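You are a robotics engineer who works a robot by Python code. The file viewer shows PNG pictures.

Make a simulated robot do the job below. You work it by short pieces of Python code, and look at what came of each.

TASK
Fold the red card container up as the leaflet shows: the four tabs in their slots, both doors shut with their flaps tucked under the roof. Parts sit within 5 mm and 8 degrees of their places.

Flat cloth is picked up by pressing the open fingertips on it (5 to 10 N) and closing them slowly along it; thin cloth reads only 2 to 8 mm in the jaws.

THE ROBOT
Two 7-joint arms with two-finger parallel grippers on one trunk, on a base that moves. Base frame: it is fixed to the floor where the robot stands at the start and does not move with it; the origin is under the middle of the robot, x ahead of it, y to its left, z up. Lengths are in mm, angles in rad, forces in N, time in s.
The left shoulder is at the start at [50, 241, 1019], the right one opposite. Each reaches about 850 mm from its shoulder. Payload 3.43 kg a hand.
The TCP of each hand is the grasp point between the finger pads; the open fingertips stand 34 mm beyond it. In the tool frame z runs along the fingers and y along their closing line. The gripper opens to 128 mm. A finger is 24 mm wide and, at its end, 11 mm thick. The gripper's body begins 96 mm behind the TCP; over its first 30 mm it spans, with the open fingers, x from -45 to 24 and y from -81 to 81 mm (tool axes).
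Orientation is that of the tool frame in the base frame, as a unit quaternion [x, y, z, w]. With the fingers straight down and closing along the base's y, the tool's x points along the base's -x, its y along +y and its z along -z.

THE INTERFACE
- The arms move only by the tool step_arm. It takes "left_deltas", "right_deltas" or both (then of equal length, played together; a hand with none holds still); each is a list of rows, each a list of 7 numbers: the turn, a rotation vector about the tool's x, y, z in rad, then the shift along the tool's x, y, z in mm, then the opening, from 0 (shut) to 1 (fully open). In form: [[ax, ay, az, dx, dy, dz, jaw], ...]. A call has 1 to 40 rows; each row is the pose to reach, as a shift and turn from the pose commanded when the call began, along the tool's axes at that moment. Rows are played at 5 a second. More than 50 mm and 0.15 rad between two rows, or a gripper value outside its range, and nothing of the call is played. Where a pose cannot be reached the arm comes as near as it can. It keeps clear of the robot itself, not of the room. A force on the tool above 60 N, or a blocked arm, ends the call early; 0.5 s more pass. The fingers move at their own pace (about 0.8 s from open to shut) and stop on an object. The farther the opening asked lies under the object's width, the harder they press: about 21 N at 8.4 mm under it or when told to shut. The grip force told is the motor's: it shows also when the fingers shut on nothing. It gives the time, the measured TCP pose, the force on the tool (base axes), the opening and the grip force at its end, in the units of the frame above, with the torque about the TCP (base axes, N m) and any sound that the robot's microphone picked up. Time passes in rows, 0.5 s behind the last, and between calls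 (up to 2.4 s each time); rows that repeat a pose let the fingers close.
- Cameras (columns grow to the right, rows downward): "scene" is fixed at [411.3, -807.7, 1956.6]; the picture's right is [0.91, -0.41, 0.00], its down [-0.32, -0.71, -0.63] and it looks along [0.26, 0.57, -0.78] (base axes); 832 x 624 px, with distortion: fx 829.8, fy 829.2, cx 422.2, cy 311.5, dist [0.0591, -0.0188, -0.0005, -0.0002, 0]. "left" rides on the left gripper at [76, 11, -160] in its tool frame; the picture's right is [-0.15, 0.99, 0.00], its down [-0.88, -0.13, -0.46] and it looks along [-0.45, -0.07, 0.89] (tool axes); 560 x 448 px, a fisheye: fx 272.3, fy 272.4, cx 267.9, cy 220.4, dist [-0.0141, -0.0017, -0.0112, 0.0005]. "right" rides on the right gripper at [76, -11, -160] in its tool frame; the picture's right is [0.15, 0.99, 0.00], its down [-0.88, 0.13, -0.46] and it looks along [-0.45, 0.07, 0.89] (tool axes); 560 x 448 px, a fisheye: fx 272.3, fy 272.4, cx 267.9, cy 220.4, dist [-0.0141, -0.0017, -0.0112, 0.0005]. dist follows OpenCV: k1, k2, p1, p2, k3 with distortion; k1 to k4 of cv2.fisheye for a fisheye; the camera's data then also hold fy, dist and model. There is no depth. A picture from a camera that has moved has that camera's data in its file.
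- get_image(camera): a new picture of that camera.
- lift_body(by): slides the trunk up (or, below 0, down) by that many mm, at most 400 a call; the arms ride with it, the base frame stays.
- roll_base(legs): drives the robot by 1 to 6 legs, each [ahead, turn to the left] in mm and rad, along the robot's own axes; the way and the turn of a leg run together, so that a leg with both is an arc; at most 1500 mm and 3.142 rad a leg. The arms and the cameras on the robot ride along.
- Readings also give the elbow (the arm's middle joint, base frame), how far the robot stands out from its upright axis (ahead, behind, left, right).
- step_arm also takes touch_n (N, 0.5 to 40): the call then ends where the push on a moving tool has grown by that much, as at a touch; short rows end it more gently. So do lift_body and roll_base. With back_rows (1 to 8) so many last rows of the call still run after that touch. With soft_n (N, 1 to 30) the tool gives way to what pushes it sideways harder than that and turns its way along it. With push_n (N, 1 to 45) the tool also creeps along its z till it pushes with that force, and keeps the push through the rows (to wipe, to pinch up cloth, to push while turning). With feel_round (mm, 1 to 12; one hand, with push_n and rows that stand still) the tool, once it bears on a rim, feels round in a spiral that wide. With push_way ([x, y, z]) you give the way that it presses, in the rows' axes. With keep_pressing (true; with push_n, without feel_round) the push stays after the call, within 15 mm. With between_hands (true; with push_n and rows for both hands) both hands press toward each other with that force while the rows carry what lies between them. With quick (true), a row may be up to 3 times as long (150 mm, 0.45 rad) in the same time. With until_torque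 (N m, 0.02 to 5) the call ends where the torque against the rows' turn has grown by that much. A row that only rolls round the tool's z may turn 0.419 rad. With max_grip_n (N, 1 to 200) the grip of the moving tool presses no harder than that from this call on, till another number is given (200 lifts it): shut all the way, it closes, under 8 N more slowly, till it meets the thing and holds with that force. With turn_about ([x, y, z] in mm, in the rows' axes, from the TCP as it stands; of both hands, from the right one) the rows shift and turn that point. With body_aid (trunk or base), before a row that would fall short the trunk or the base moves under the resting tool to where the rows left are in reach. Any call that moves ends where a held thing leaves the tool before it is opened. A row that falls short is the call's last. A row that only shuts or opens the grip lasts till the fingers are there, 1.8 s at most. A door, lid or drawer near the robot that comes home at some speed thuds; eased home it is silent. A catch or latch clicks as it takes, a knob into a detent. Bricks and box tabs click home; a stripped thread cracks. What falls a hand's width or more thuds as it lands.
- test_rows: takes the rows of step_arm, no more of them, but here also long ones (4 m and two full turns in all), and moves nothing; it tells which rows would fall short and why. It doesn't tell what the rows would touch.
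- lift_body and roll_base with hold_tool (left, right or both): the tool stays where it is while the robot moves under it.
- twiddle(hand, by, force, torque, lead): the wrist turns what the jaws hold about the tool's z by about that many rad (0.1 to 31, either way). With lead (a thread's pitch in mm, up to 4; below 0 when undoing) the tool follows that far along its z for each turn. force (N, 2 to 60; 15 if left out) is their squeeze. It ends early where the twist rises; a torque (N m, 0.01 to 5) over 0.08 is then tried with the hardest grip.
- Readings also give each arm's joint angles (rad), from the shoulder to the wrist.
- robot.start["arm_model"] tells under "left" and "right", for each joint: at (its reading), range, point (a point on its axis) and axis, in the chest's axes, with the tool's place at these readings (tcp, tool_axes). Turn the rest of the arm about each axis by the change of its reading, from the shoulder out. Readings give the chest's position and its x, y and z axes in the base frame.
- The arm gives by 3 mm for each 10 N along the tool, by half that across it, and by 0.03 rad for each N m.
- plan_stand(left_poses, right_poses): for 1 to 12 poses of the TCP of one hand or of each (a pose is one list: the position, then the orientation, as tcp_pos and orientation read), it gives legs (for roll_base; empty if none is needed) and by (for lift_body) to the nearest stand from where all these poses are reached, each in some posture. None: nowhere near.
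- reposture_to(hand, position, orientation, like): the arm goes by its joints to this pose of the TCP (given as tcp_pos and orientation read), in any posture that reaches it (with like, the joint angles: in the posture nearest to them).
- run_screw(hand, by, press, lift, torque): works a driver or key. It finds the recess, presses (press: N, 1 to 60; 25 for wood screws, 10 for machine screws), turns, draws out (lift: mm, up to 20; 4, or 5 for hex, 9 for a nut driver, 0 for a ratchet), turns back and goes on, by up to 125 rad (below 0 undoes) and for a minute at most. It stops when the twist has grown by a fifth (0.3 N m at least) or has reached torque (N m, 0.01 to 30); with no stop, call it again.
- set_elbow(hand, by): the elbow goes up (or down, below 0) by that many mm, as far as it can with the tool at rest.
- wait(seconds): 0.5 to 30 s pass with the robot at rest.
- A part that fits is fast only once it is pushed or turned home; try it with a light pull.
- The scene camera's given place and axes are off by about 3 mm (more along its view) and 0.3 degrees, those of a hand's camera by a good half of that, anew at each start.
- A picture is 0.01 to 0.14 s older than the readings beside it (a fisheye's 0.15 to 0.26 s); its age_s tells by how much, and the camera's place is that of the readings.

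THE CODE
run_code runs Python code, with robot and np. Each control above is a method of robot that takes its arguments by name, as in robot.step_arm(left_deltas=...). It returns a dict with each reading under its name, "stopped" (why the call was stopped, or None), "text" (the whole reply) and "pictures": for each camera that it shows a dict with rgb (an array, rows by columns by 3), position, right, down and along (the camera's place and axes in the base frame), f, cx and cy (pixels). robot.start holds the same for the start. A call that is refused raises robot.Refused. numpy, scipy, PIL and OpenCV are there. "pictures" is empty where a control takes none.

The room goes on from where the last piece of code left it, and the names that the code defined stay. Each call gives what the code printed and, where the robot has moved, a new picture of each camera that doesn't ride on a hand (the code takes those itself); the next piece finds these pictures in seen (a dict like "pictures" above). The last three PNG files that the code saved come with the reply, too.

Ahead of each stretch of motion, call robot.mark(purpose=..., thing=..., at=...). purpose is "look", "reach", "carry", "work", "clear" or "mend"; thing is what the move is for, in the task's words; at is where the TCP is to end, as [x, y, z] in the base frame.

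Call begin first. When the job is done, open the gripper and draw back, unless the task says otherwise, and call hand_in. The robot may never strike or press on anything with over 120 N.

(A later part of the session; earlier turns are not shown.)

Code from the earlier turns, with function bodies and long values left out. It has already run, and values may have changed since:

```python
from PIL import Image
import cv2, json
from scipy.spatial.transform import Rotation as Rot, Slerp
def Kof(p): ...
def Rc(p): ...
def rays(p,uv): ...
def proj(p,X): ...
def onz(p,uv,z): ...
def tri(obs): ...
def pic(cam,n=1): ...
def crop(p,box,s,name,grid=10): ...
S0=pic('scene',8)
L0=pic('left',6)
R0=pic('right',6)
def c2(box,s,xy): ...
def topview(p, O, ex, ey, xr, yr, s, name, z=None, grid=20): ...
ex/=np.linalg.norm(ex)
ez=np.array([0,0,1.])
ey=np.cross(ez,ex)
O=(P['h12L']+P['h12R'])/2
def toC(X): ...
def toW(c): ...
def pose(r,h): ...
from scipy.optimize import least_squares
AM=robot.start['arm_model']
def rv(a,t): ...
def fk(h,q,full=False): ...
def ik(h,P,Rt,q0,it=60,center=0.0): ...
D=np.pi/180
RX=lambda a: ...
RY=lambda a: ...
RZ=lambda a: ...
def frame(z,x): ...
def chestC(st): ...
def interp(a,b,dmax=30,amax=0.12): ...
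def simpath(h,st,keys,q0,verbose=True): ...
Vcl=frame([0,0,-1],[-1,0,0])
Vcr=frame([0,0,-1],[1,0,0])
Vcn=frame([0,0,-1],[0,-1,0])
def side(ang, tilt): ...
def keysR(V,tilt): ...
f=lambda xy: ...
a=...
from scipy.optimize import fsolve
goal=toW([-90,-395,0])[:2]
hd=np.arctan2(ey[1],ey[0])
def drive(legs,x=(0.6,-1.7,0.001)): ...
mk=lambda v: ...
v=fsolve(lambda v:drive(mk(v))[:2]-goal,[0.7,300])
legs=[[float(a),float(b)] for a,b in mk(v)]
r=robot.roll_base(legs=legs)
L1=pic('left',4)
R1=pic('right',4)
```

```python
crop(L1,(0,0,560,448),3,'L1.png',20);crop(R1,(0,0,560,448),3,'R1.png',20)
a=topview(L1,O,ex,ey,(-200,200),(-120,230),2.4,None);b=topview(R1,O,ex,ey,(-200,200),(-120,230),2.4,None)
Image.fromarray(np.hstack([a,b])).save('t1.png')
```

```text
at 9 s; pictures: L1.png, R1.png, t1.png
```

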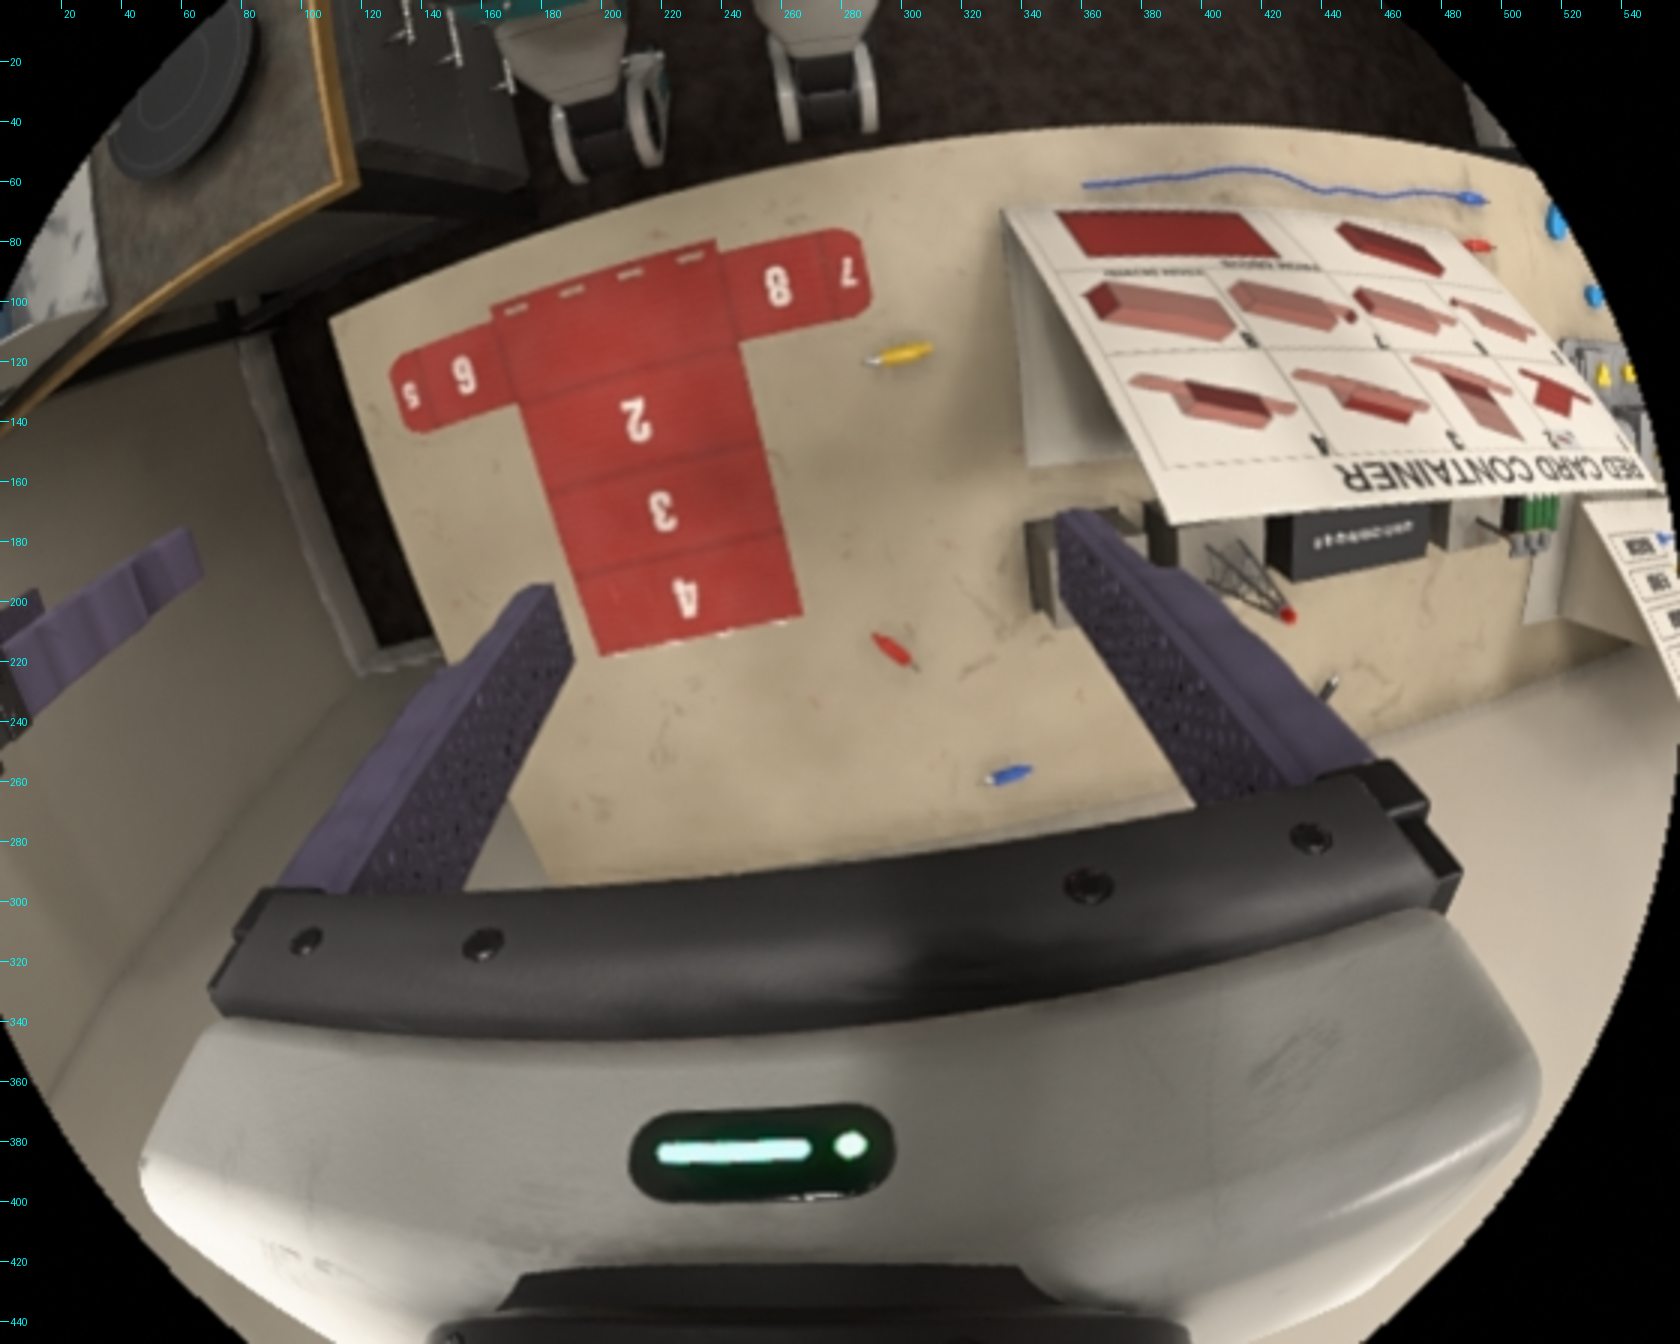

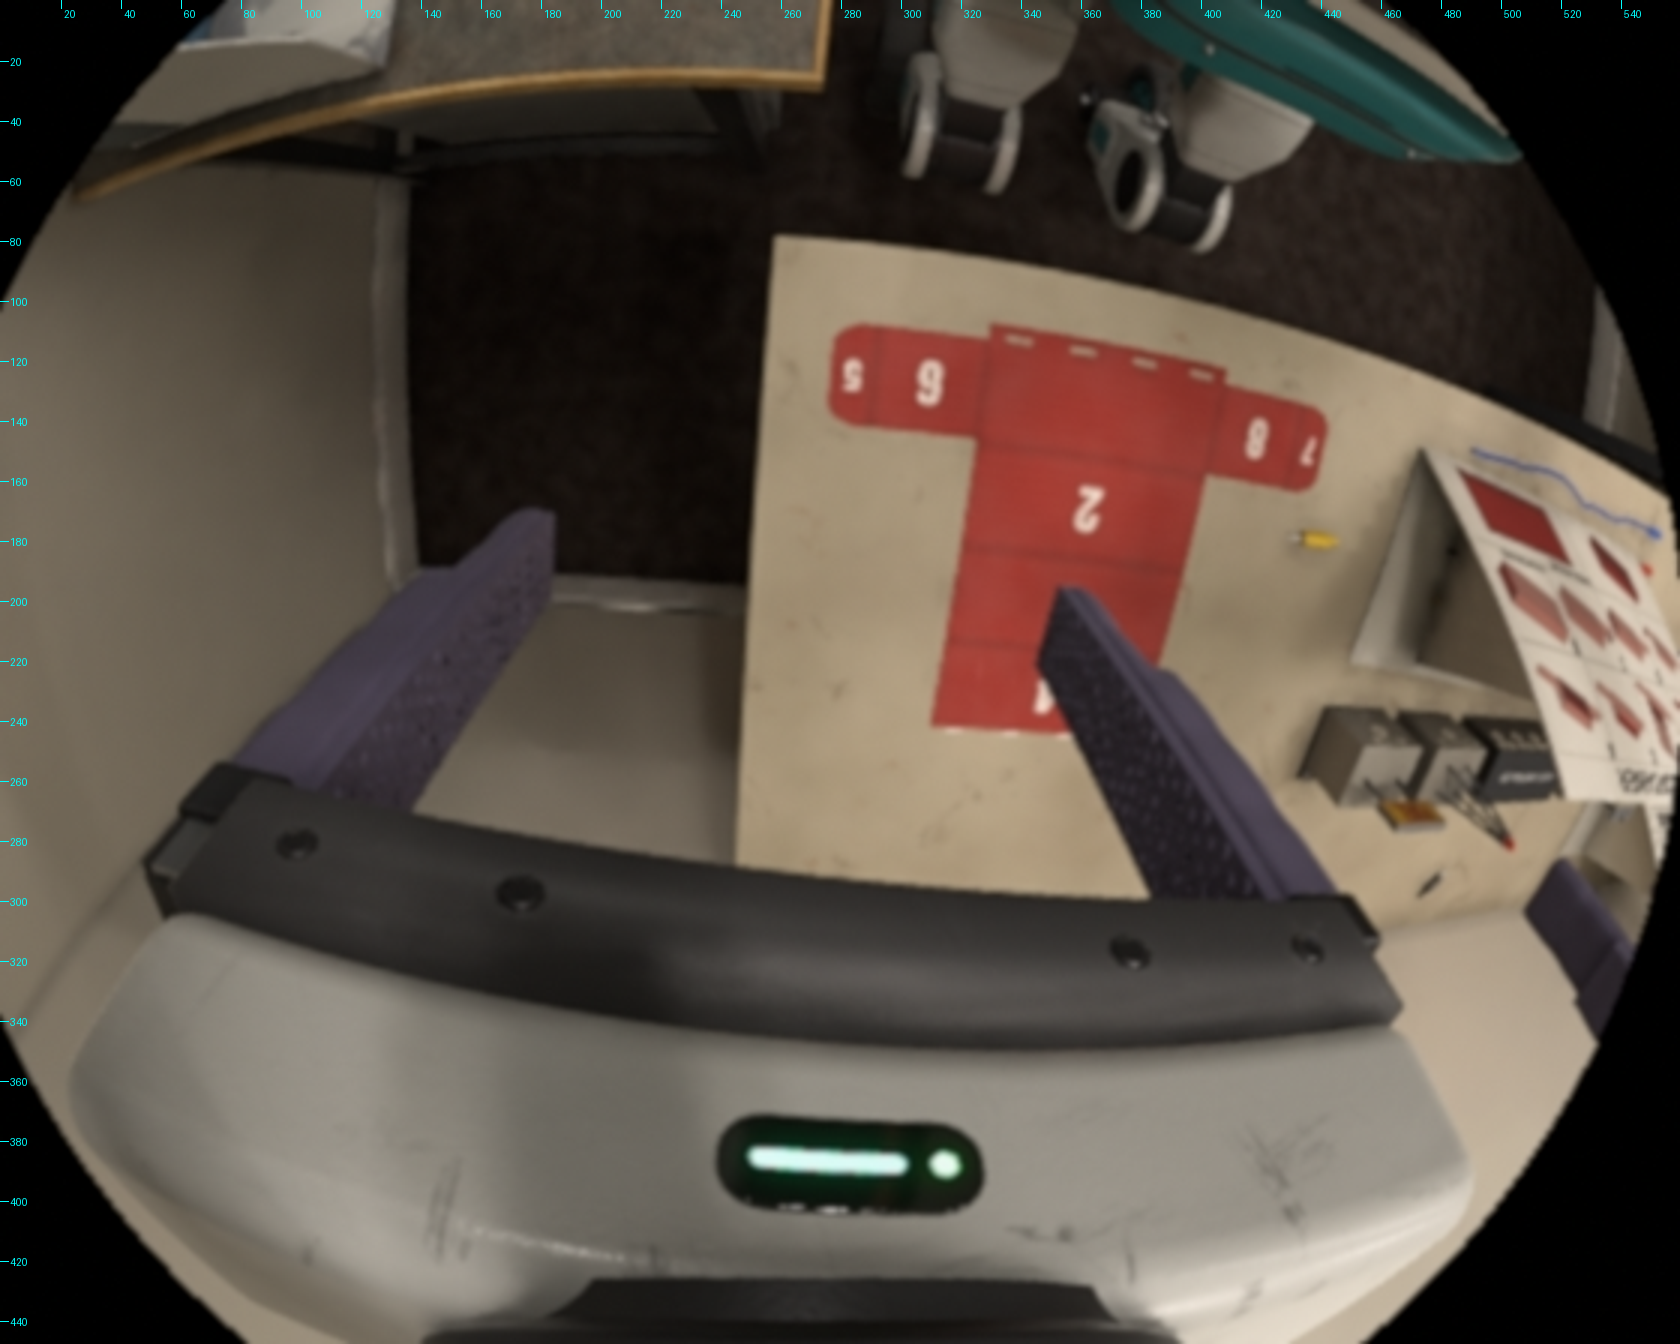

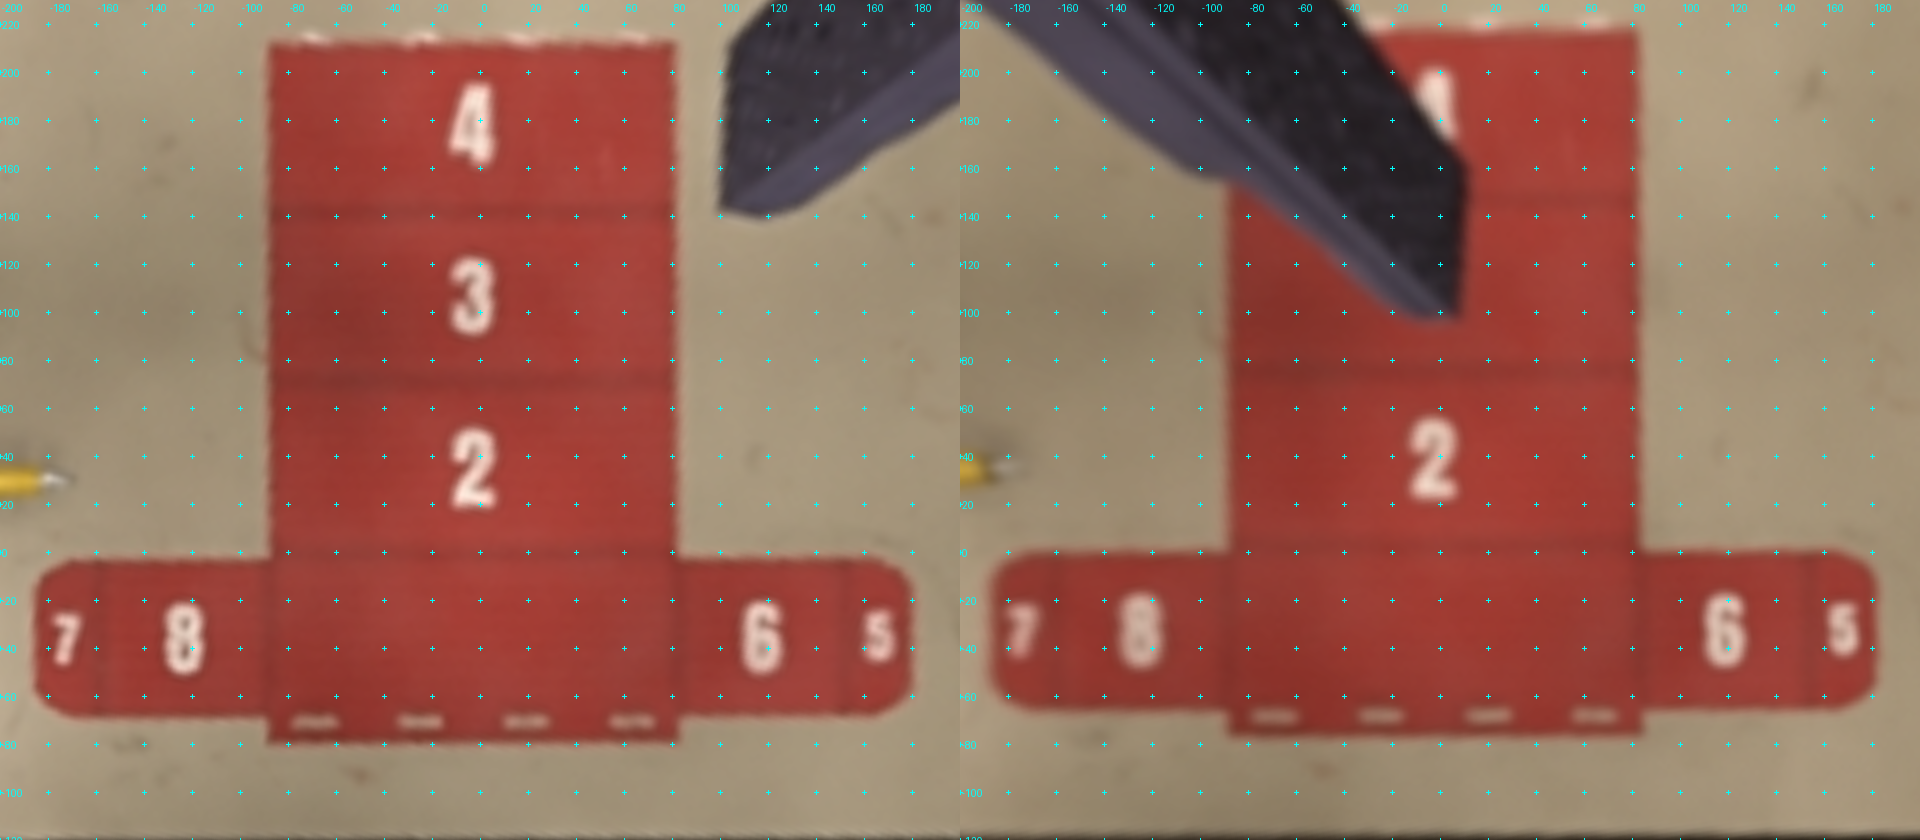

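```python
X,e=tri([(L1,f((1171,523))),(R1,f((1565,798))),(S0,(438.5,170.5))]);print('leaflet top right',toC(X),e)
O=toW([-2.7,0.5,0])
ST={'r':r}
def CW(): return np.array([ex,ey,ez]).T
def cur(h):
    p,R=pose(ST['r'],h);return toC(p),CW().T@R
def jaw(h): return ST['r'][h+'_gripper_width']
CMD={h:None for h in('left','right')}
def base(h): return CMD[h] if CMD[h] is not None else pose(ST['r'],h)
def cmd(h):
    p,R=base(h);return toC(p),CW().T@R
def rows(h,path):
    p0,R0_=base(h);out=[]
    for P_,R_,w in path:
        out.append([float(v) for v in np.r_[Rot.from_matrix(R0_.T@CW()@R_).as_rotvec(),R0_.T@(toW(P_)-p0),np.clip(w/128,0,1)]])
    return out
def show(r=None):
    r=r or ST['r'];print('t',r['time_s'],'stopped:',r['stopped'])
    for h in('left','right'):
        p,R=pose(r,h);R=CW().T@R
        print(f' {h:5s}',toC(p).round(1),'z',R[:,2].round(3),'x',R[:,0].round(3),'F',(CW().T@r[h+'_contact_force']).round(1),'T',(CW().T@r[h+'_wrist_torque']).round(2),'w',r[h+'_gripper_width'],'g',r[h+'_grip_force'])
        print('       q',np.array(r[h+'_joint angles']).round(2),'elb',toC(r[h+'_elbow']).round())
    known=('time_s','left_tcp','left_ori','left_contact_force:','left_wrist_torque:','left_grip','left_joint','left_elbow','right_tcp','right_ori','right_contact_force:','right_wrist_torque:','right_grip','right_joint','right_elbow','trunk travel','robot x','stands out','chest ')
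    for l in r['text'].split('\n'):
        if not l.startswith(known):print('  >',l)
def test(left=None,right=None):
    kw={h+'_deltas':rows(h,p) for h,p in(('left',left),('right',right)) if p}
    t=robot.test_rows(**kw);print('TEST',t['text']);return t
def go(left=None,right=None,quiet=False,**k):
    if left and right:
        n=max(len(left),len(right));left=left+[left[-1]]*(n-len(left));right=right+[right[-1]]*(n-len(right))
    kw={h+'_deltas':rows(h,p) for h,p in(('left',left),('right',right)) if p}
    r=robot.step_arm(**kw,**k);ST['r']=r
    for h,p in(('left',left),('right',right)):
        if p: CMD[h]=None if (r['stopped'] or 'push_n' in k or 'soft_n' in k) else (toW(p[-1][0]),CW()@p[-1][1])
    if not quiet:show(r)
    return r
def ease(t): return 0.5-0.5*np.cos(np.pi*t)
def bez(ps,t):
    ps=[np.array(p,float) for p in ps]
    while len(ps)>1: ps=[a+(b-a)*t for a,b in zip(ps,ps[1:])]
    return ps[0]
def flow(h,P1,R1_,w1,n,via=(),w0=None,start=None,rs=(0,1),ws=(0,1),Rvia=None):
    p0,R0_=start or cmd(h);w0=jaw(h) if w0 is None else w0;out=[]
    sl=lambda A,B,t:A@Rot.from_rotvec(Rot.from_matrix(A.T@B).as_rotvec()*t).as_matrix()
    for i in range(1,n+1):
        t=0.7*ease(i/n)+0.3*i/n;tr=np.clip((t-rs[0])/(rs[1]-rs[0]),0,1);tw=np.clip((t-ws[0])/(ws[1]-ws[0]),0,1)
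        R_=sl(R0_,R1_,tr) if Rvia is None else sl(sl(R0_,Rvia,tr),sl(Rvia,R1_,tr),tr)
        out.append((bez([p0,*via,P1],t),R_,w0+(w1-w0)*tw))
    return out
def tcp_for(pt,R_,local): return np.array(pt,float)-R_@np.array(local,float)
def mark(p,thing,at): robot.mark(purpose=p,thing=thing,at=[float(v) for v in toW(at)])
RLh=RY(-40)@Vcr;PLh=tcp_for([-75,-34,0],RLh,[-12,0,34])
RRe=RX(-3.5)@Vcl;WE=100;print(RRe)
sg=np.sign(RRe[1,1]);locE=[0,sg*WE/2,34]
PRe=tcp_for([-44,222,0],RRe,locE);print(PLh,PRe)
pl=flow('left',PLh+[0,0,10],RLh,20,22,via=[PLh+[0,0,150]]);pr=flow('right',PRe+[0,0,10],RRe,WE,22,via=[PRe+[0,0,200]])
test(pl,pr)
```

```text
leaflet top right [-275.215   87.106  267.034] [1.9370189209684083, 2.265359842244983, 3.158040312047804]
[[-1.     0.     0.   ]
 [ 0.     0.998 -0.061]
 [ 0.    -0.061 -0.998]]
[-87.662 -34.     33.759] [-44.    174.169  36.989]
TEST every row is in reach
at 9 s; pictures: scene
```

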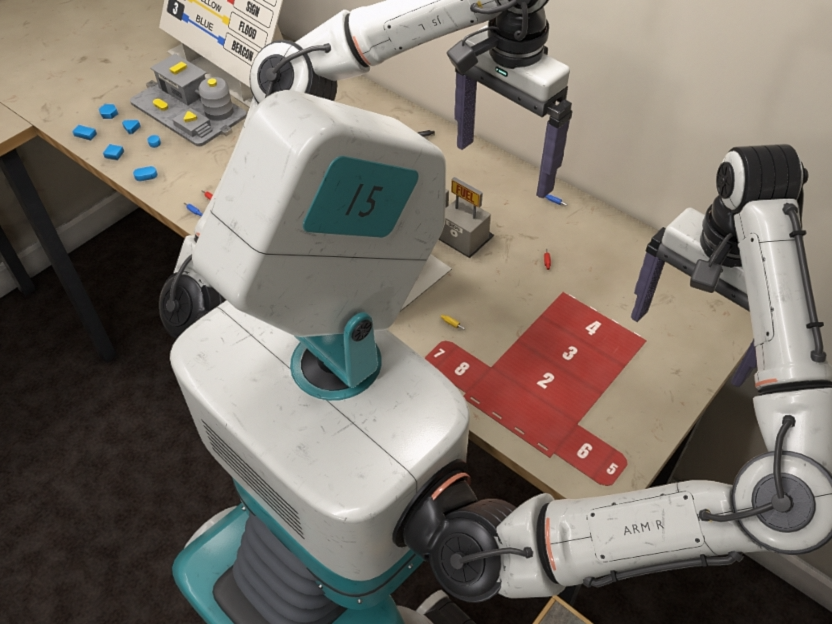

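```python
from scipy.spatial import cKDTree
def boxpts(lo,hi,s=8):
    ax=[np.linspace(a,b,max(2,int(np.ceil(abs(b-a)/s))+1)) for a,b in zip(lo,hi)]
    G=np.stack(np.meshgrid(*ax,indexing='ij'),-1);m=np.ones(G.shape[:3],bool);m[1:-1,1:-1,1:-1]=False;return G[m]
BODY={h:np.vstack([boxpts((-24,-81,-152),(24,81,-96)),boxpts((-46,-35,-165),(-24,35,-105)),boxpts((-38,-38,-272),(38,38,-152)),boxpts((24,s*11-10,-190),(70,s*11+10,-165)),boxpts((62,s*11-22,-200),(102,s*11+22,-152))]) for h,s in(('left',1),('right',-1))}
def fingers(w,s=3):
    o=[]
    for g in(1,-1):
        o+=[boxpts((-12,g*w/2,-8),(12,g*(w/2+11),34),s),boxpts((-12,g*w/2,-96),(12,g*(w/2+18),-8),s*1.5)]
    return np.vstack(o)
def cloud(h,row,part='all'):
    P_,R_,w=row;L={'all':lambda:np.vstack([BODY[h],fingers(w)]),'body':lambda:BODY[h],'fing':lambda:fingers(w)}[part]()
    return L@R_.T+P_
tt=np.linspace(0,1,40)
LEAF=np.array([[x+8*t,-61+148*t,267*t] for x in np.arange(-700,-279,10.) for t in tt])
def clear(pl,pr):
    pl=pl or [(*cur('left'),jaw('left'))];pr=pr or [(*cur('right'),jaw('right'))]
    n=max(len(pl),len(pr));pl=pl+[pl[-1]]*(n-len(pl));pr=pr+[pr[-1]]*(n-len(pr));T=cKDTree(LEAF);o=[]
    def tab(c):
        m=(c[:,0]<232)&(c[:,1]>-125);return c[m,2].min() if m.any() else 999
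    for a,b in zip(pl,pr):
        A=cloud('left',a);B=cloud('right',b)
        o.append([cKDTree(A).query(B)[0].min(),T.query(A)[0].min(),T.query(B)[0].min(),tab(cloud('left',a,'body')),tab(cloud('right',b,'body')),tab(A),tab(B)])
    o=np.array(o);print('clear hh,leafL,leafR,bodyL,bodyR,zL,zR',o.min(0).round(1),o.argmin(0));return o
o=clear(pl,pr)
if o[:,:3].min()>25:
    mark('reach','red card container: floor and far edge of wall 4',pr[-1][0])
    go(pl,pr)
    L2=pic('left',4);R2=pic('right',4)
    crop(L2,(0,0,560,448),3,'L.png',20);crop(R2,(0,0,560,448),3,'R.png',20)
    a=topview(L2,O,ex,ey,(-200,200),(-120,240),2.4,None);b=topview(R2,O,ex,ey,(-200,200),(-120,240),2.4,None)
    Image.fromarray(np.hstack([a,b])).save('t2.png')
```

```text
clear hh,leafL,leafR,bodyL,bodyR,zL,zR [ 22.3  38.1 141.3  94.6 137.9  10.    9.3] [ 9 21 18 21 21 21 21]
at 9 s; pictures: none, as the robot has not moved
```

```python
pl=flow('left',PLh+[0,0,10],RLh,20,20,via=[PLh+[0,-30,200]]);pr=flow('right',PRe+[0,0,10],RRe,WE,22,via=[PRe+[70,5,200]])
o=clear(pl,pr)
if o[:,:3].min()>25:
    mark('reach','red card container: floor and far edge of wall 4',pr[-1][0])
    go(pl,pr)
    L2=pic('left',4);R2=pic('right',4)
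    crop(L2,(0,0,560,448),3,'L.png',20);crop(R2,(0,0,560,448),3,'R.png',20)
    a=topview(L2,O,ex,ey,(-200,200),(-120,240),2.4,None);b=topview(R2,O,ex,ey,(-200,200),(-120,240),2.4,None)
    Image.fromarray(np.hstack([a,b])).save('t2.png')
```

```text
clear hh,leafL,leafR,bodyL,bodyR,zL,zR [ 65.5  38.1 143.6  94.6 137.9  10.    9.3] [ 9 19 21 19 21 19 21]
t 13.9 stopped: None
 left  [-86.5 -35.4  45.1] z [ 0.641  0.003 -0.768] x [0.768 0.    0.641] F [-0.   0.4  0.5] T [0.03 0.01 0.01] w 19.2 g 0.1
       q [ 2.14  0.54 -2.47  2.18 -0.88  0.18 -0.66] elb [-461.  -92.  423.]
 right [-43.5 171.6  45.7] z [ 0.    -0.061 -0.998] x [-1.  0. -0.] F [ 0.4 -0.8  0.2] T [ 0.01  0.03 -0.04] w 101.0 g 0.1
       q [ 1.75 -0.13 -2.12  0.68  2.17 -1.42  2.2 ] elb [120. -61. 329.]
  > left joints allow a turn about the tool's z of: [2.793, -4.189]
  > right joints allow a turn about the tool's z of: [0.873, -5.236]
at 14 s; pictures: scene, L.png, R.png, t2.png
```

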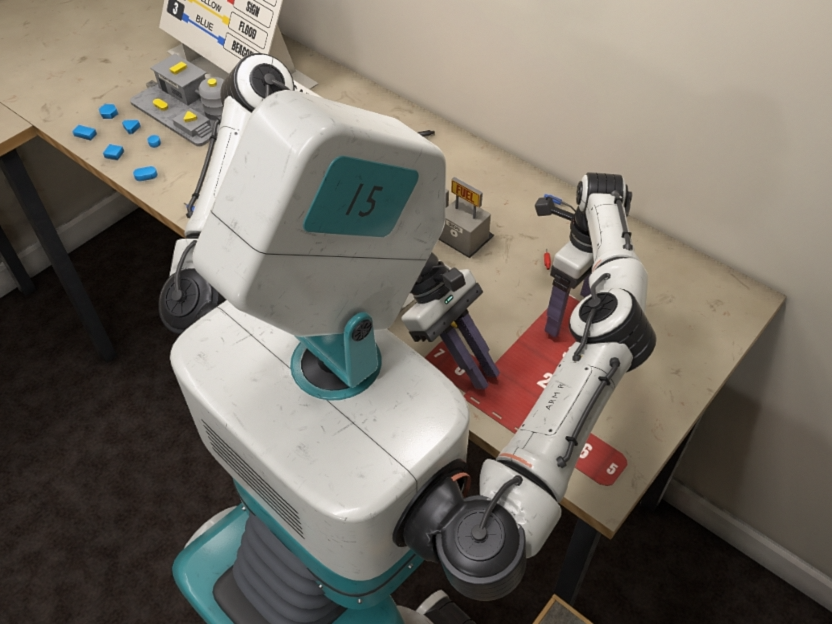

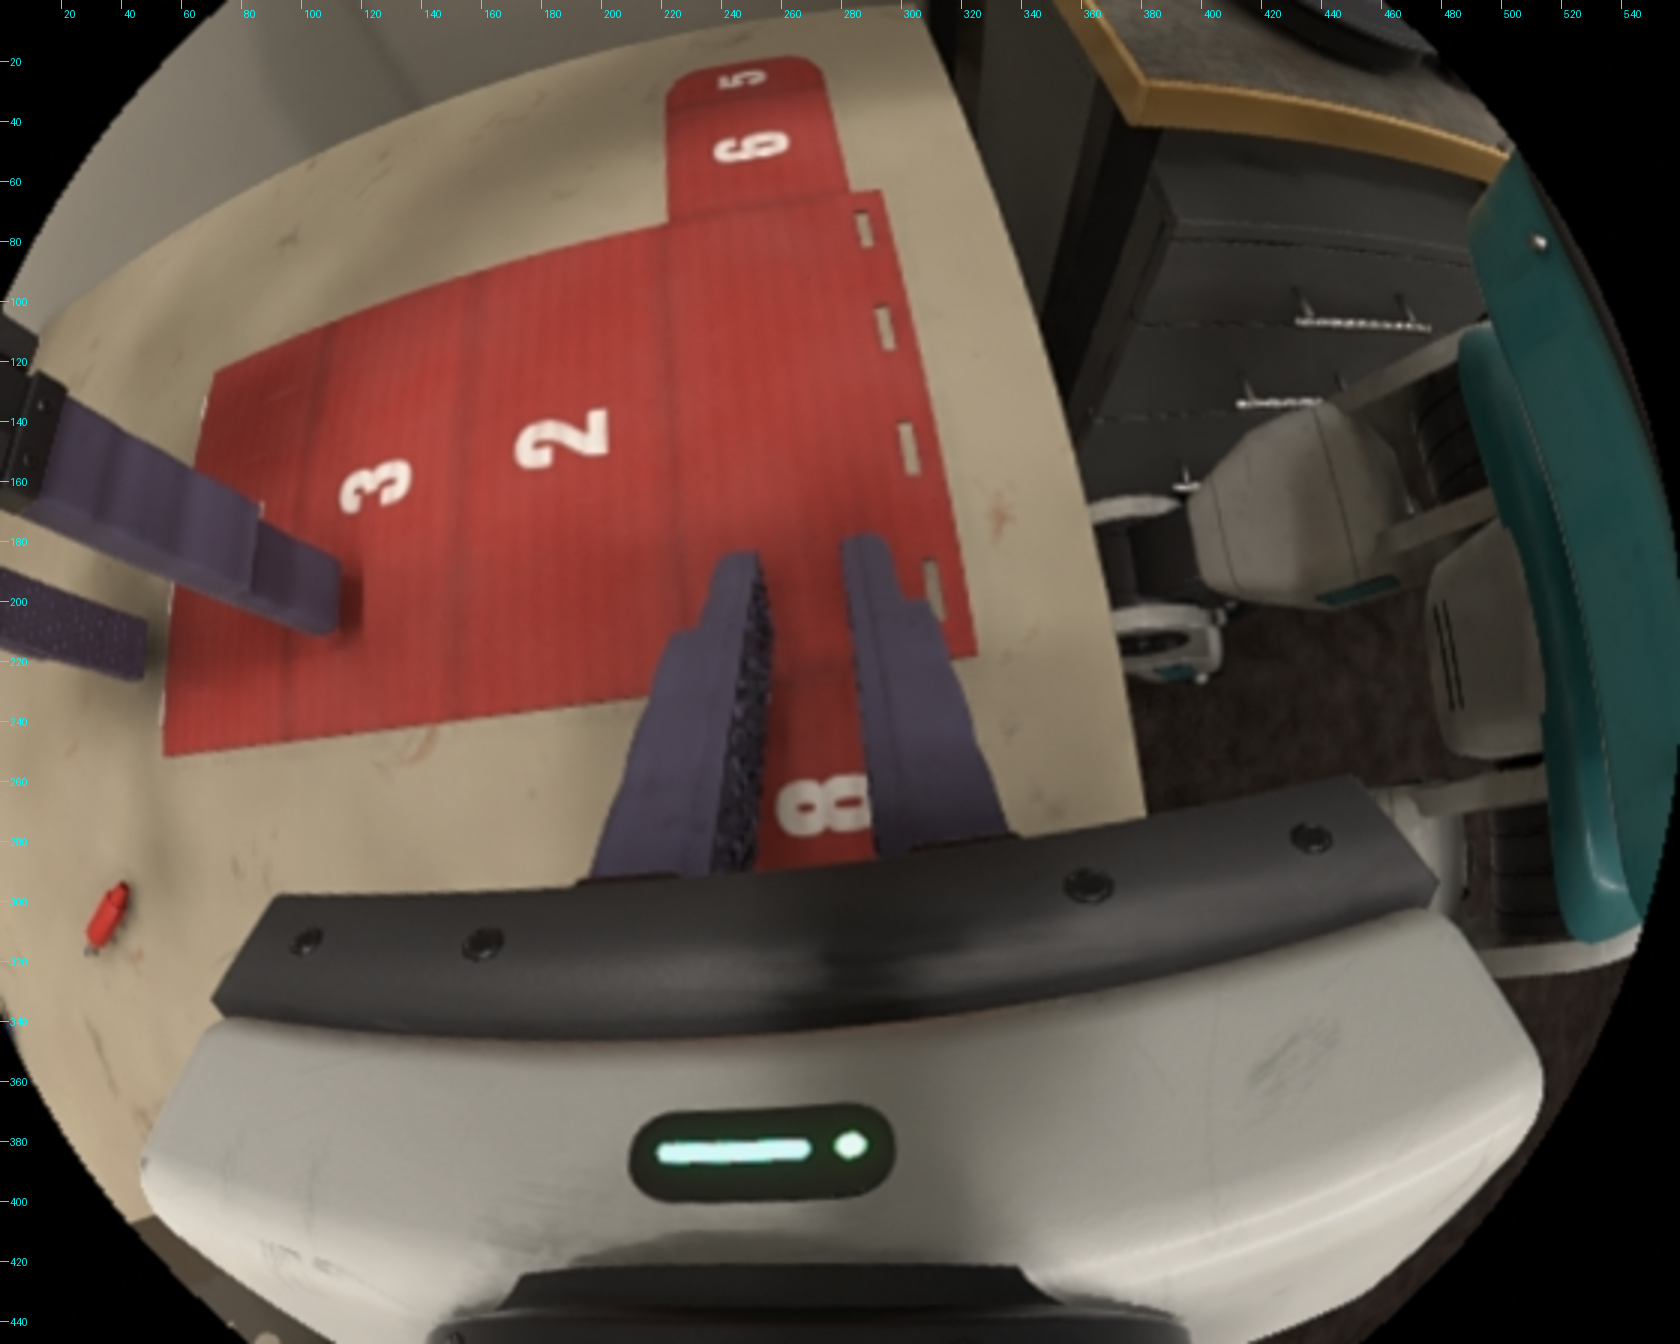

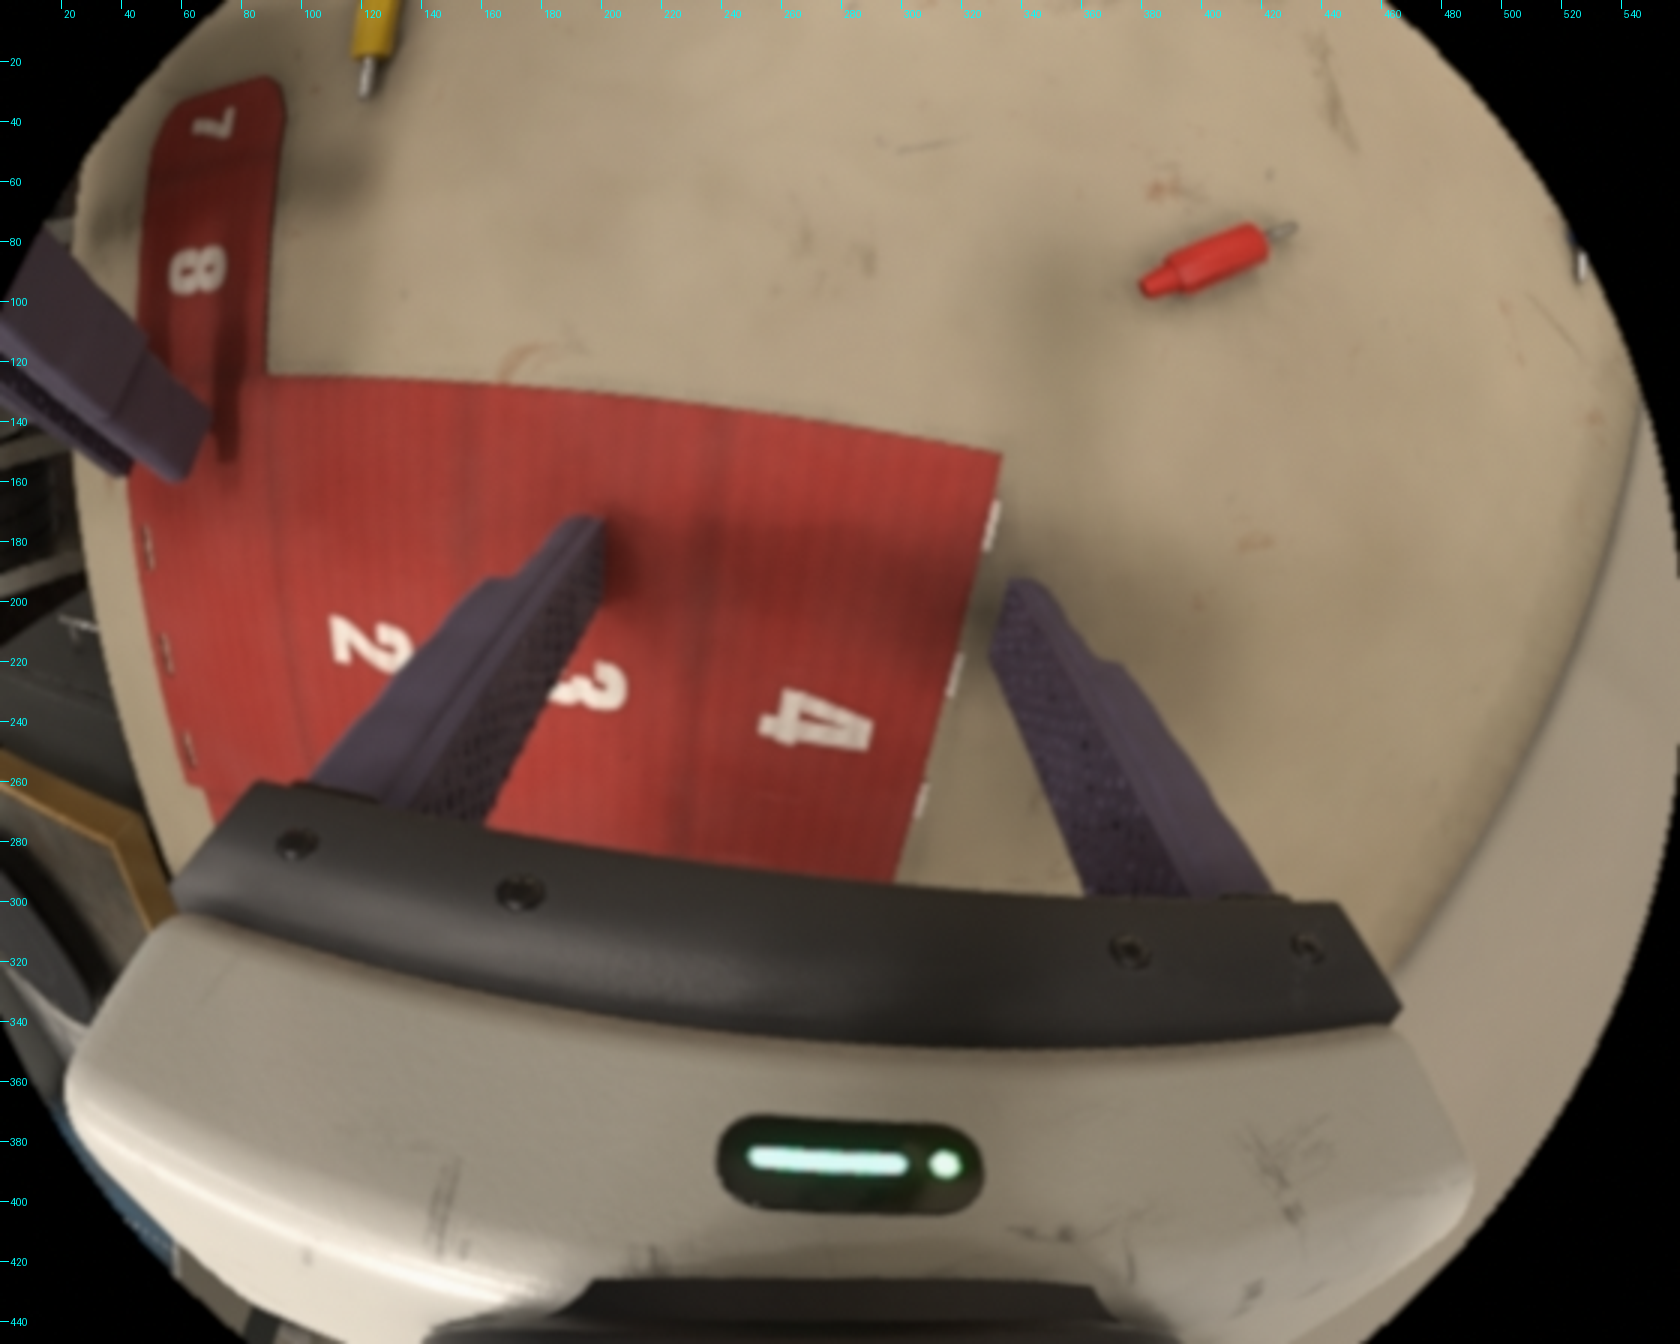

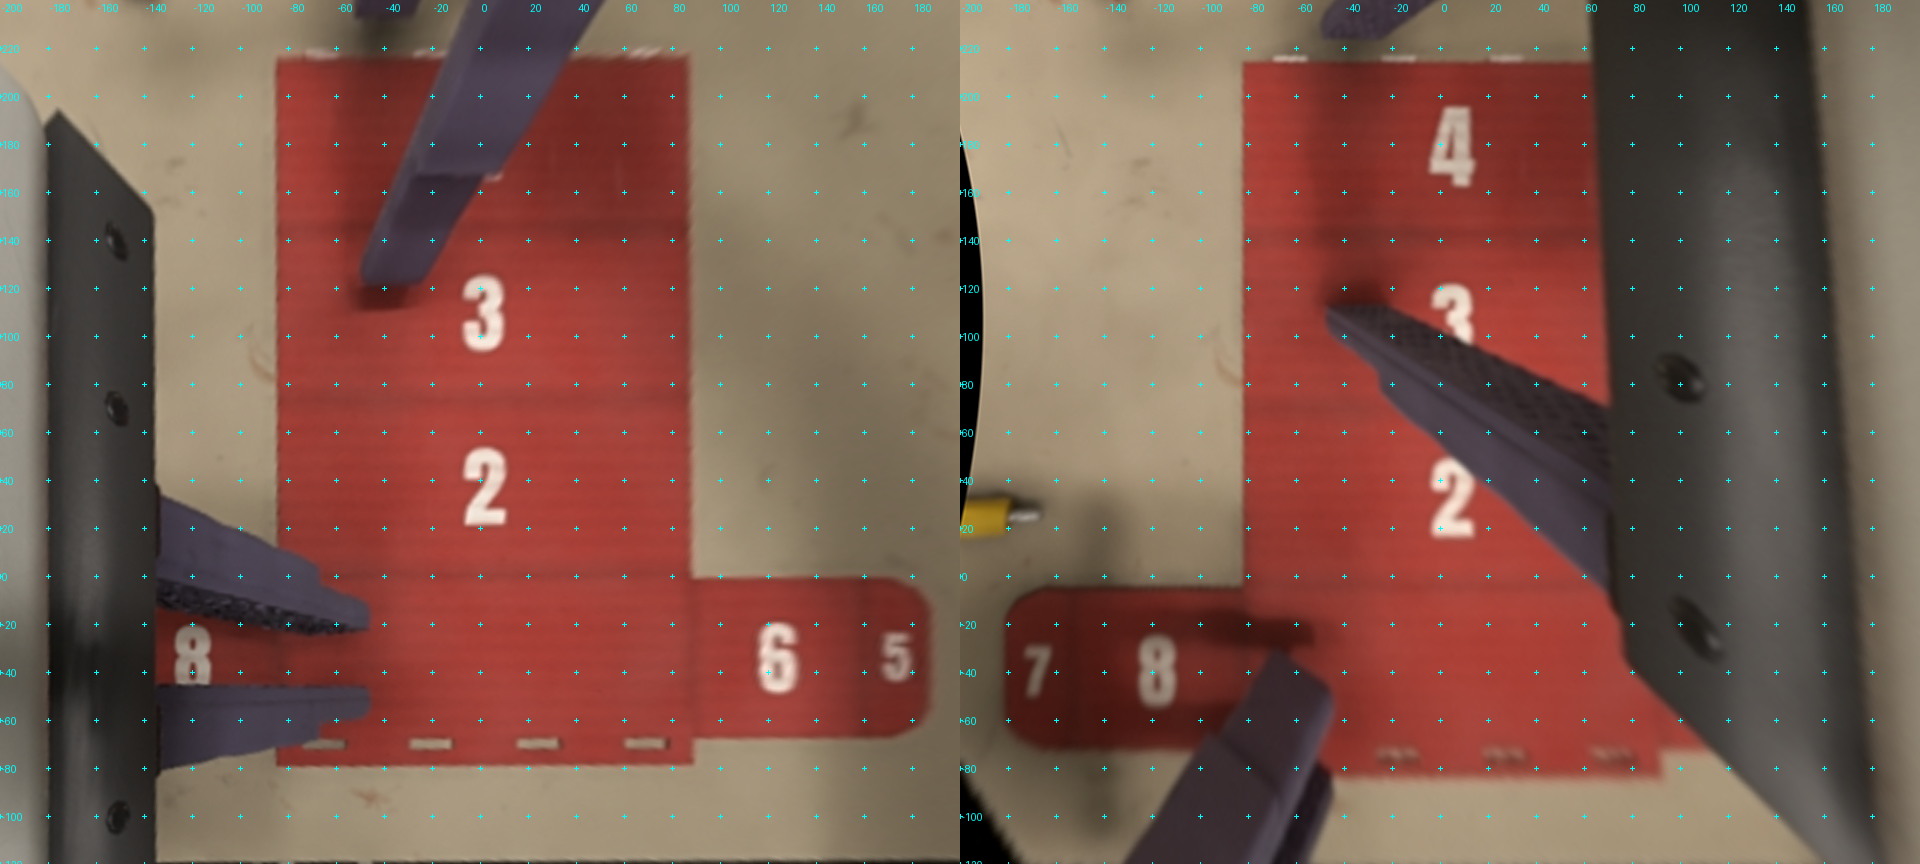

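```python
def rect(p,c,ea,eb,xr,yr,s):
    xs=np.arange(xr[0],xr[1],1/s); ys=np.arange(yr[0],yr[1],1/s)
    X,Y=np.meshgrid(xs,ys); W=np.array(c)+X[...,None]*ea+Y[...,None]*eb
    uv=proj(p,W.reshape(-1,3)).reshape(len(ys),len(xs),2).astype(np.float32)
    return cv2.remap(p['rgb'],uv[...,0],uv[...,1],cv2.INTER_LINEAR).astype(float),X,Y
def blob(p,c,hx,hy):
    c=np.array(c,float)
    for it in range(4):
        a,X,Y=rect(p,toW(c),ex,ey,(-hx,hx+.01),(-hy,hy+.01),4);g=a[...,1]
        lo=np.percentile(g,30);hi=np.percentile(g,98);w=np.clip((g-lo)/(hi-lo)-0.25,0,0.5)
        c=c+[(w*X).sum()/w.sum(),(w*Y).sum()/w.sum(),0]
    return proj(p,toW(c))[0],c
FE={'2':([2,36],16,21),'3':([1,108],16,21),'4':([1,178],16,21),'6':([120,-34],14,20),'8':([-120,-34],14,20),'5':([168,-34],10,15),'7':([-169,-33],10,15),'s1':([-66,-70],14,5.5),'s2':([-22,-70],14,5.5),'s3':([22,-70],14,5.5),'s4':([66,-70],14,5.5)}
VIEWS=[('scene',S0,list(FE)),('left',L1,list(FE)),('right',R1,['2','6','8','5','7','s1','s2','s3','s4']),('left',L2,['2','3','6','5','s2','s3','s4']),('right',R2,['4','8','7'])]
OBS=[]
for cam,p,ks in VIEWS:
    for k in ks:
        uv,c=blob(p,FE[k][0]+[2.0],*FE[k][1:]);OBS.append((cam,p,k,uv))
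def adj(p,v):
    q=dict(p);R=Rc(p);q['position']=p['position']+R.T@v[3:];R=Rot.from_rotvec(v[:3]).as_matrix()@R;q['right'],q['down'],q['along']=R;return q
names=list(FE);cams=['scene','left','right']
def res(x):
    cal={c:x[6*i:6*i+6] for i,c in enumerate(cams)};z=x[18];P_={k:np.r_[x[19+2*i:21+2*i],z] for i,k in enumerate(names)};o=[]
    for cam,p,k,uv in OBS:o+=list((proj(adj(p,cal[cam]),toW(P_[k]))[0]-uv)/0.25)
    for c,s in zip(cams,(1,.6,.6)):o+=list(cal[c][:3]/(0.005*s))+list(cal[c][3:]/(np.array([2.5,2.5,4])*s))
    return np.array(o)
x0=np.r_[np.zeros(18),2,np.concatenate([FE[k][0] for k in names])].astype(float)
sol=least_squares(res,x0,x_scale='jac');x=sol.x;sd=np.sqrt(np.diag(np.linalg.inv(sol.jac.T@sol.jac)))
print(np.sqrt(np.mean(sol.fun**2)),'z',x[18],sd[18])
CAL={c:x[6*i:6*i+6] for i,c in enumerate(cams)}
for c in cams:print(c,CAL[c][:3]/D,CAL[c][3:])
for i,k in enumerate(names):print(k,x[19+2*i:21+2*i],sd[19+2*i:21+2*i])
Oz=toW([0,0,x[18]])
a=topview(adj(L2,CAL['left']),Oz,ex,ey,(-100,200),(-90,90),6,'a.png',grid=10);b=topview(adj(R2,CAL['right']),Oz,ex,ey,(-100,70),(50,240),6,'b.png',grid=10)
crop(L2,(270,55,335,225),9,'c.png')
```

```text
0.5460271700448235 z 0.28385257389096247 0.9598098181808566
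scene [-0.028  0.006 -0.062] [-0.555 -0.982 -2.357]
left [ 0.267  0.178 -0.006] [ 0.823 -1.023  1.204]
right [ 0.02   0.086 -0.097] [ 1.508 -2.852  3.017]
2 [ 1.061 36.79 ] [0.453 0.465]
3 [  1.327 108.114] [0.453 0.49 ]
4 [  1.645 179.529] [0.406 0.473]
6 [120.808 -34.373] [0.476 0.502]
8 [-119.605  -33.913] [0.597 0.541]
5 [169.783 -33.723] [0.484 0.534]
7 [-168.508  -32.459] [0.632 0.579]
s1 [-65.15 -69.41] [0.592 0.552]
s2 [-21.243 -69.525] [0.541 0.51 ]
s3 [ 22.776 -69.386] [0.519 0.5  ]
s4 [ 67.005 -69.327] [0.507 0.503]
at 14 s; pictures: a.png, b.png, c.png
```

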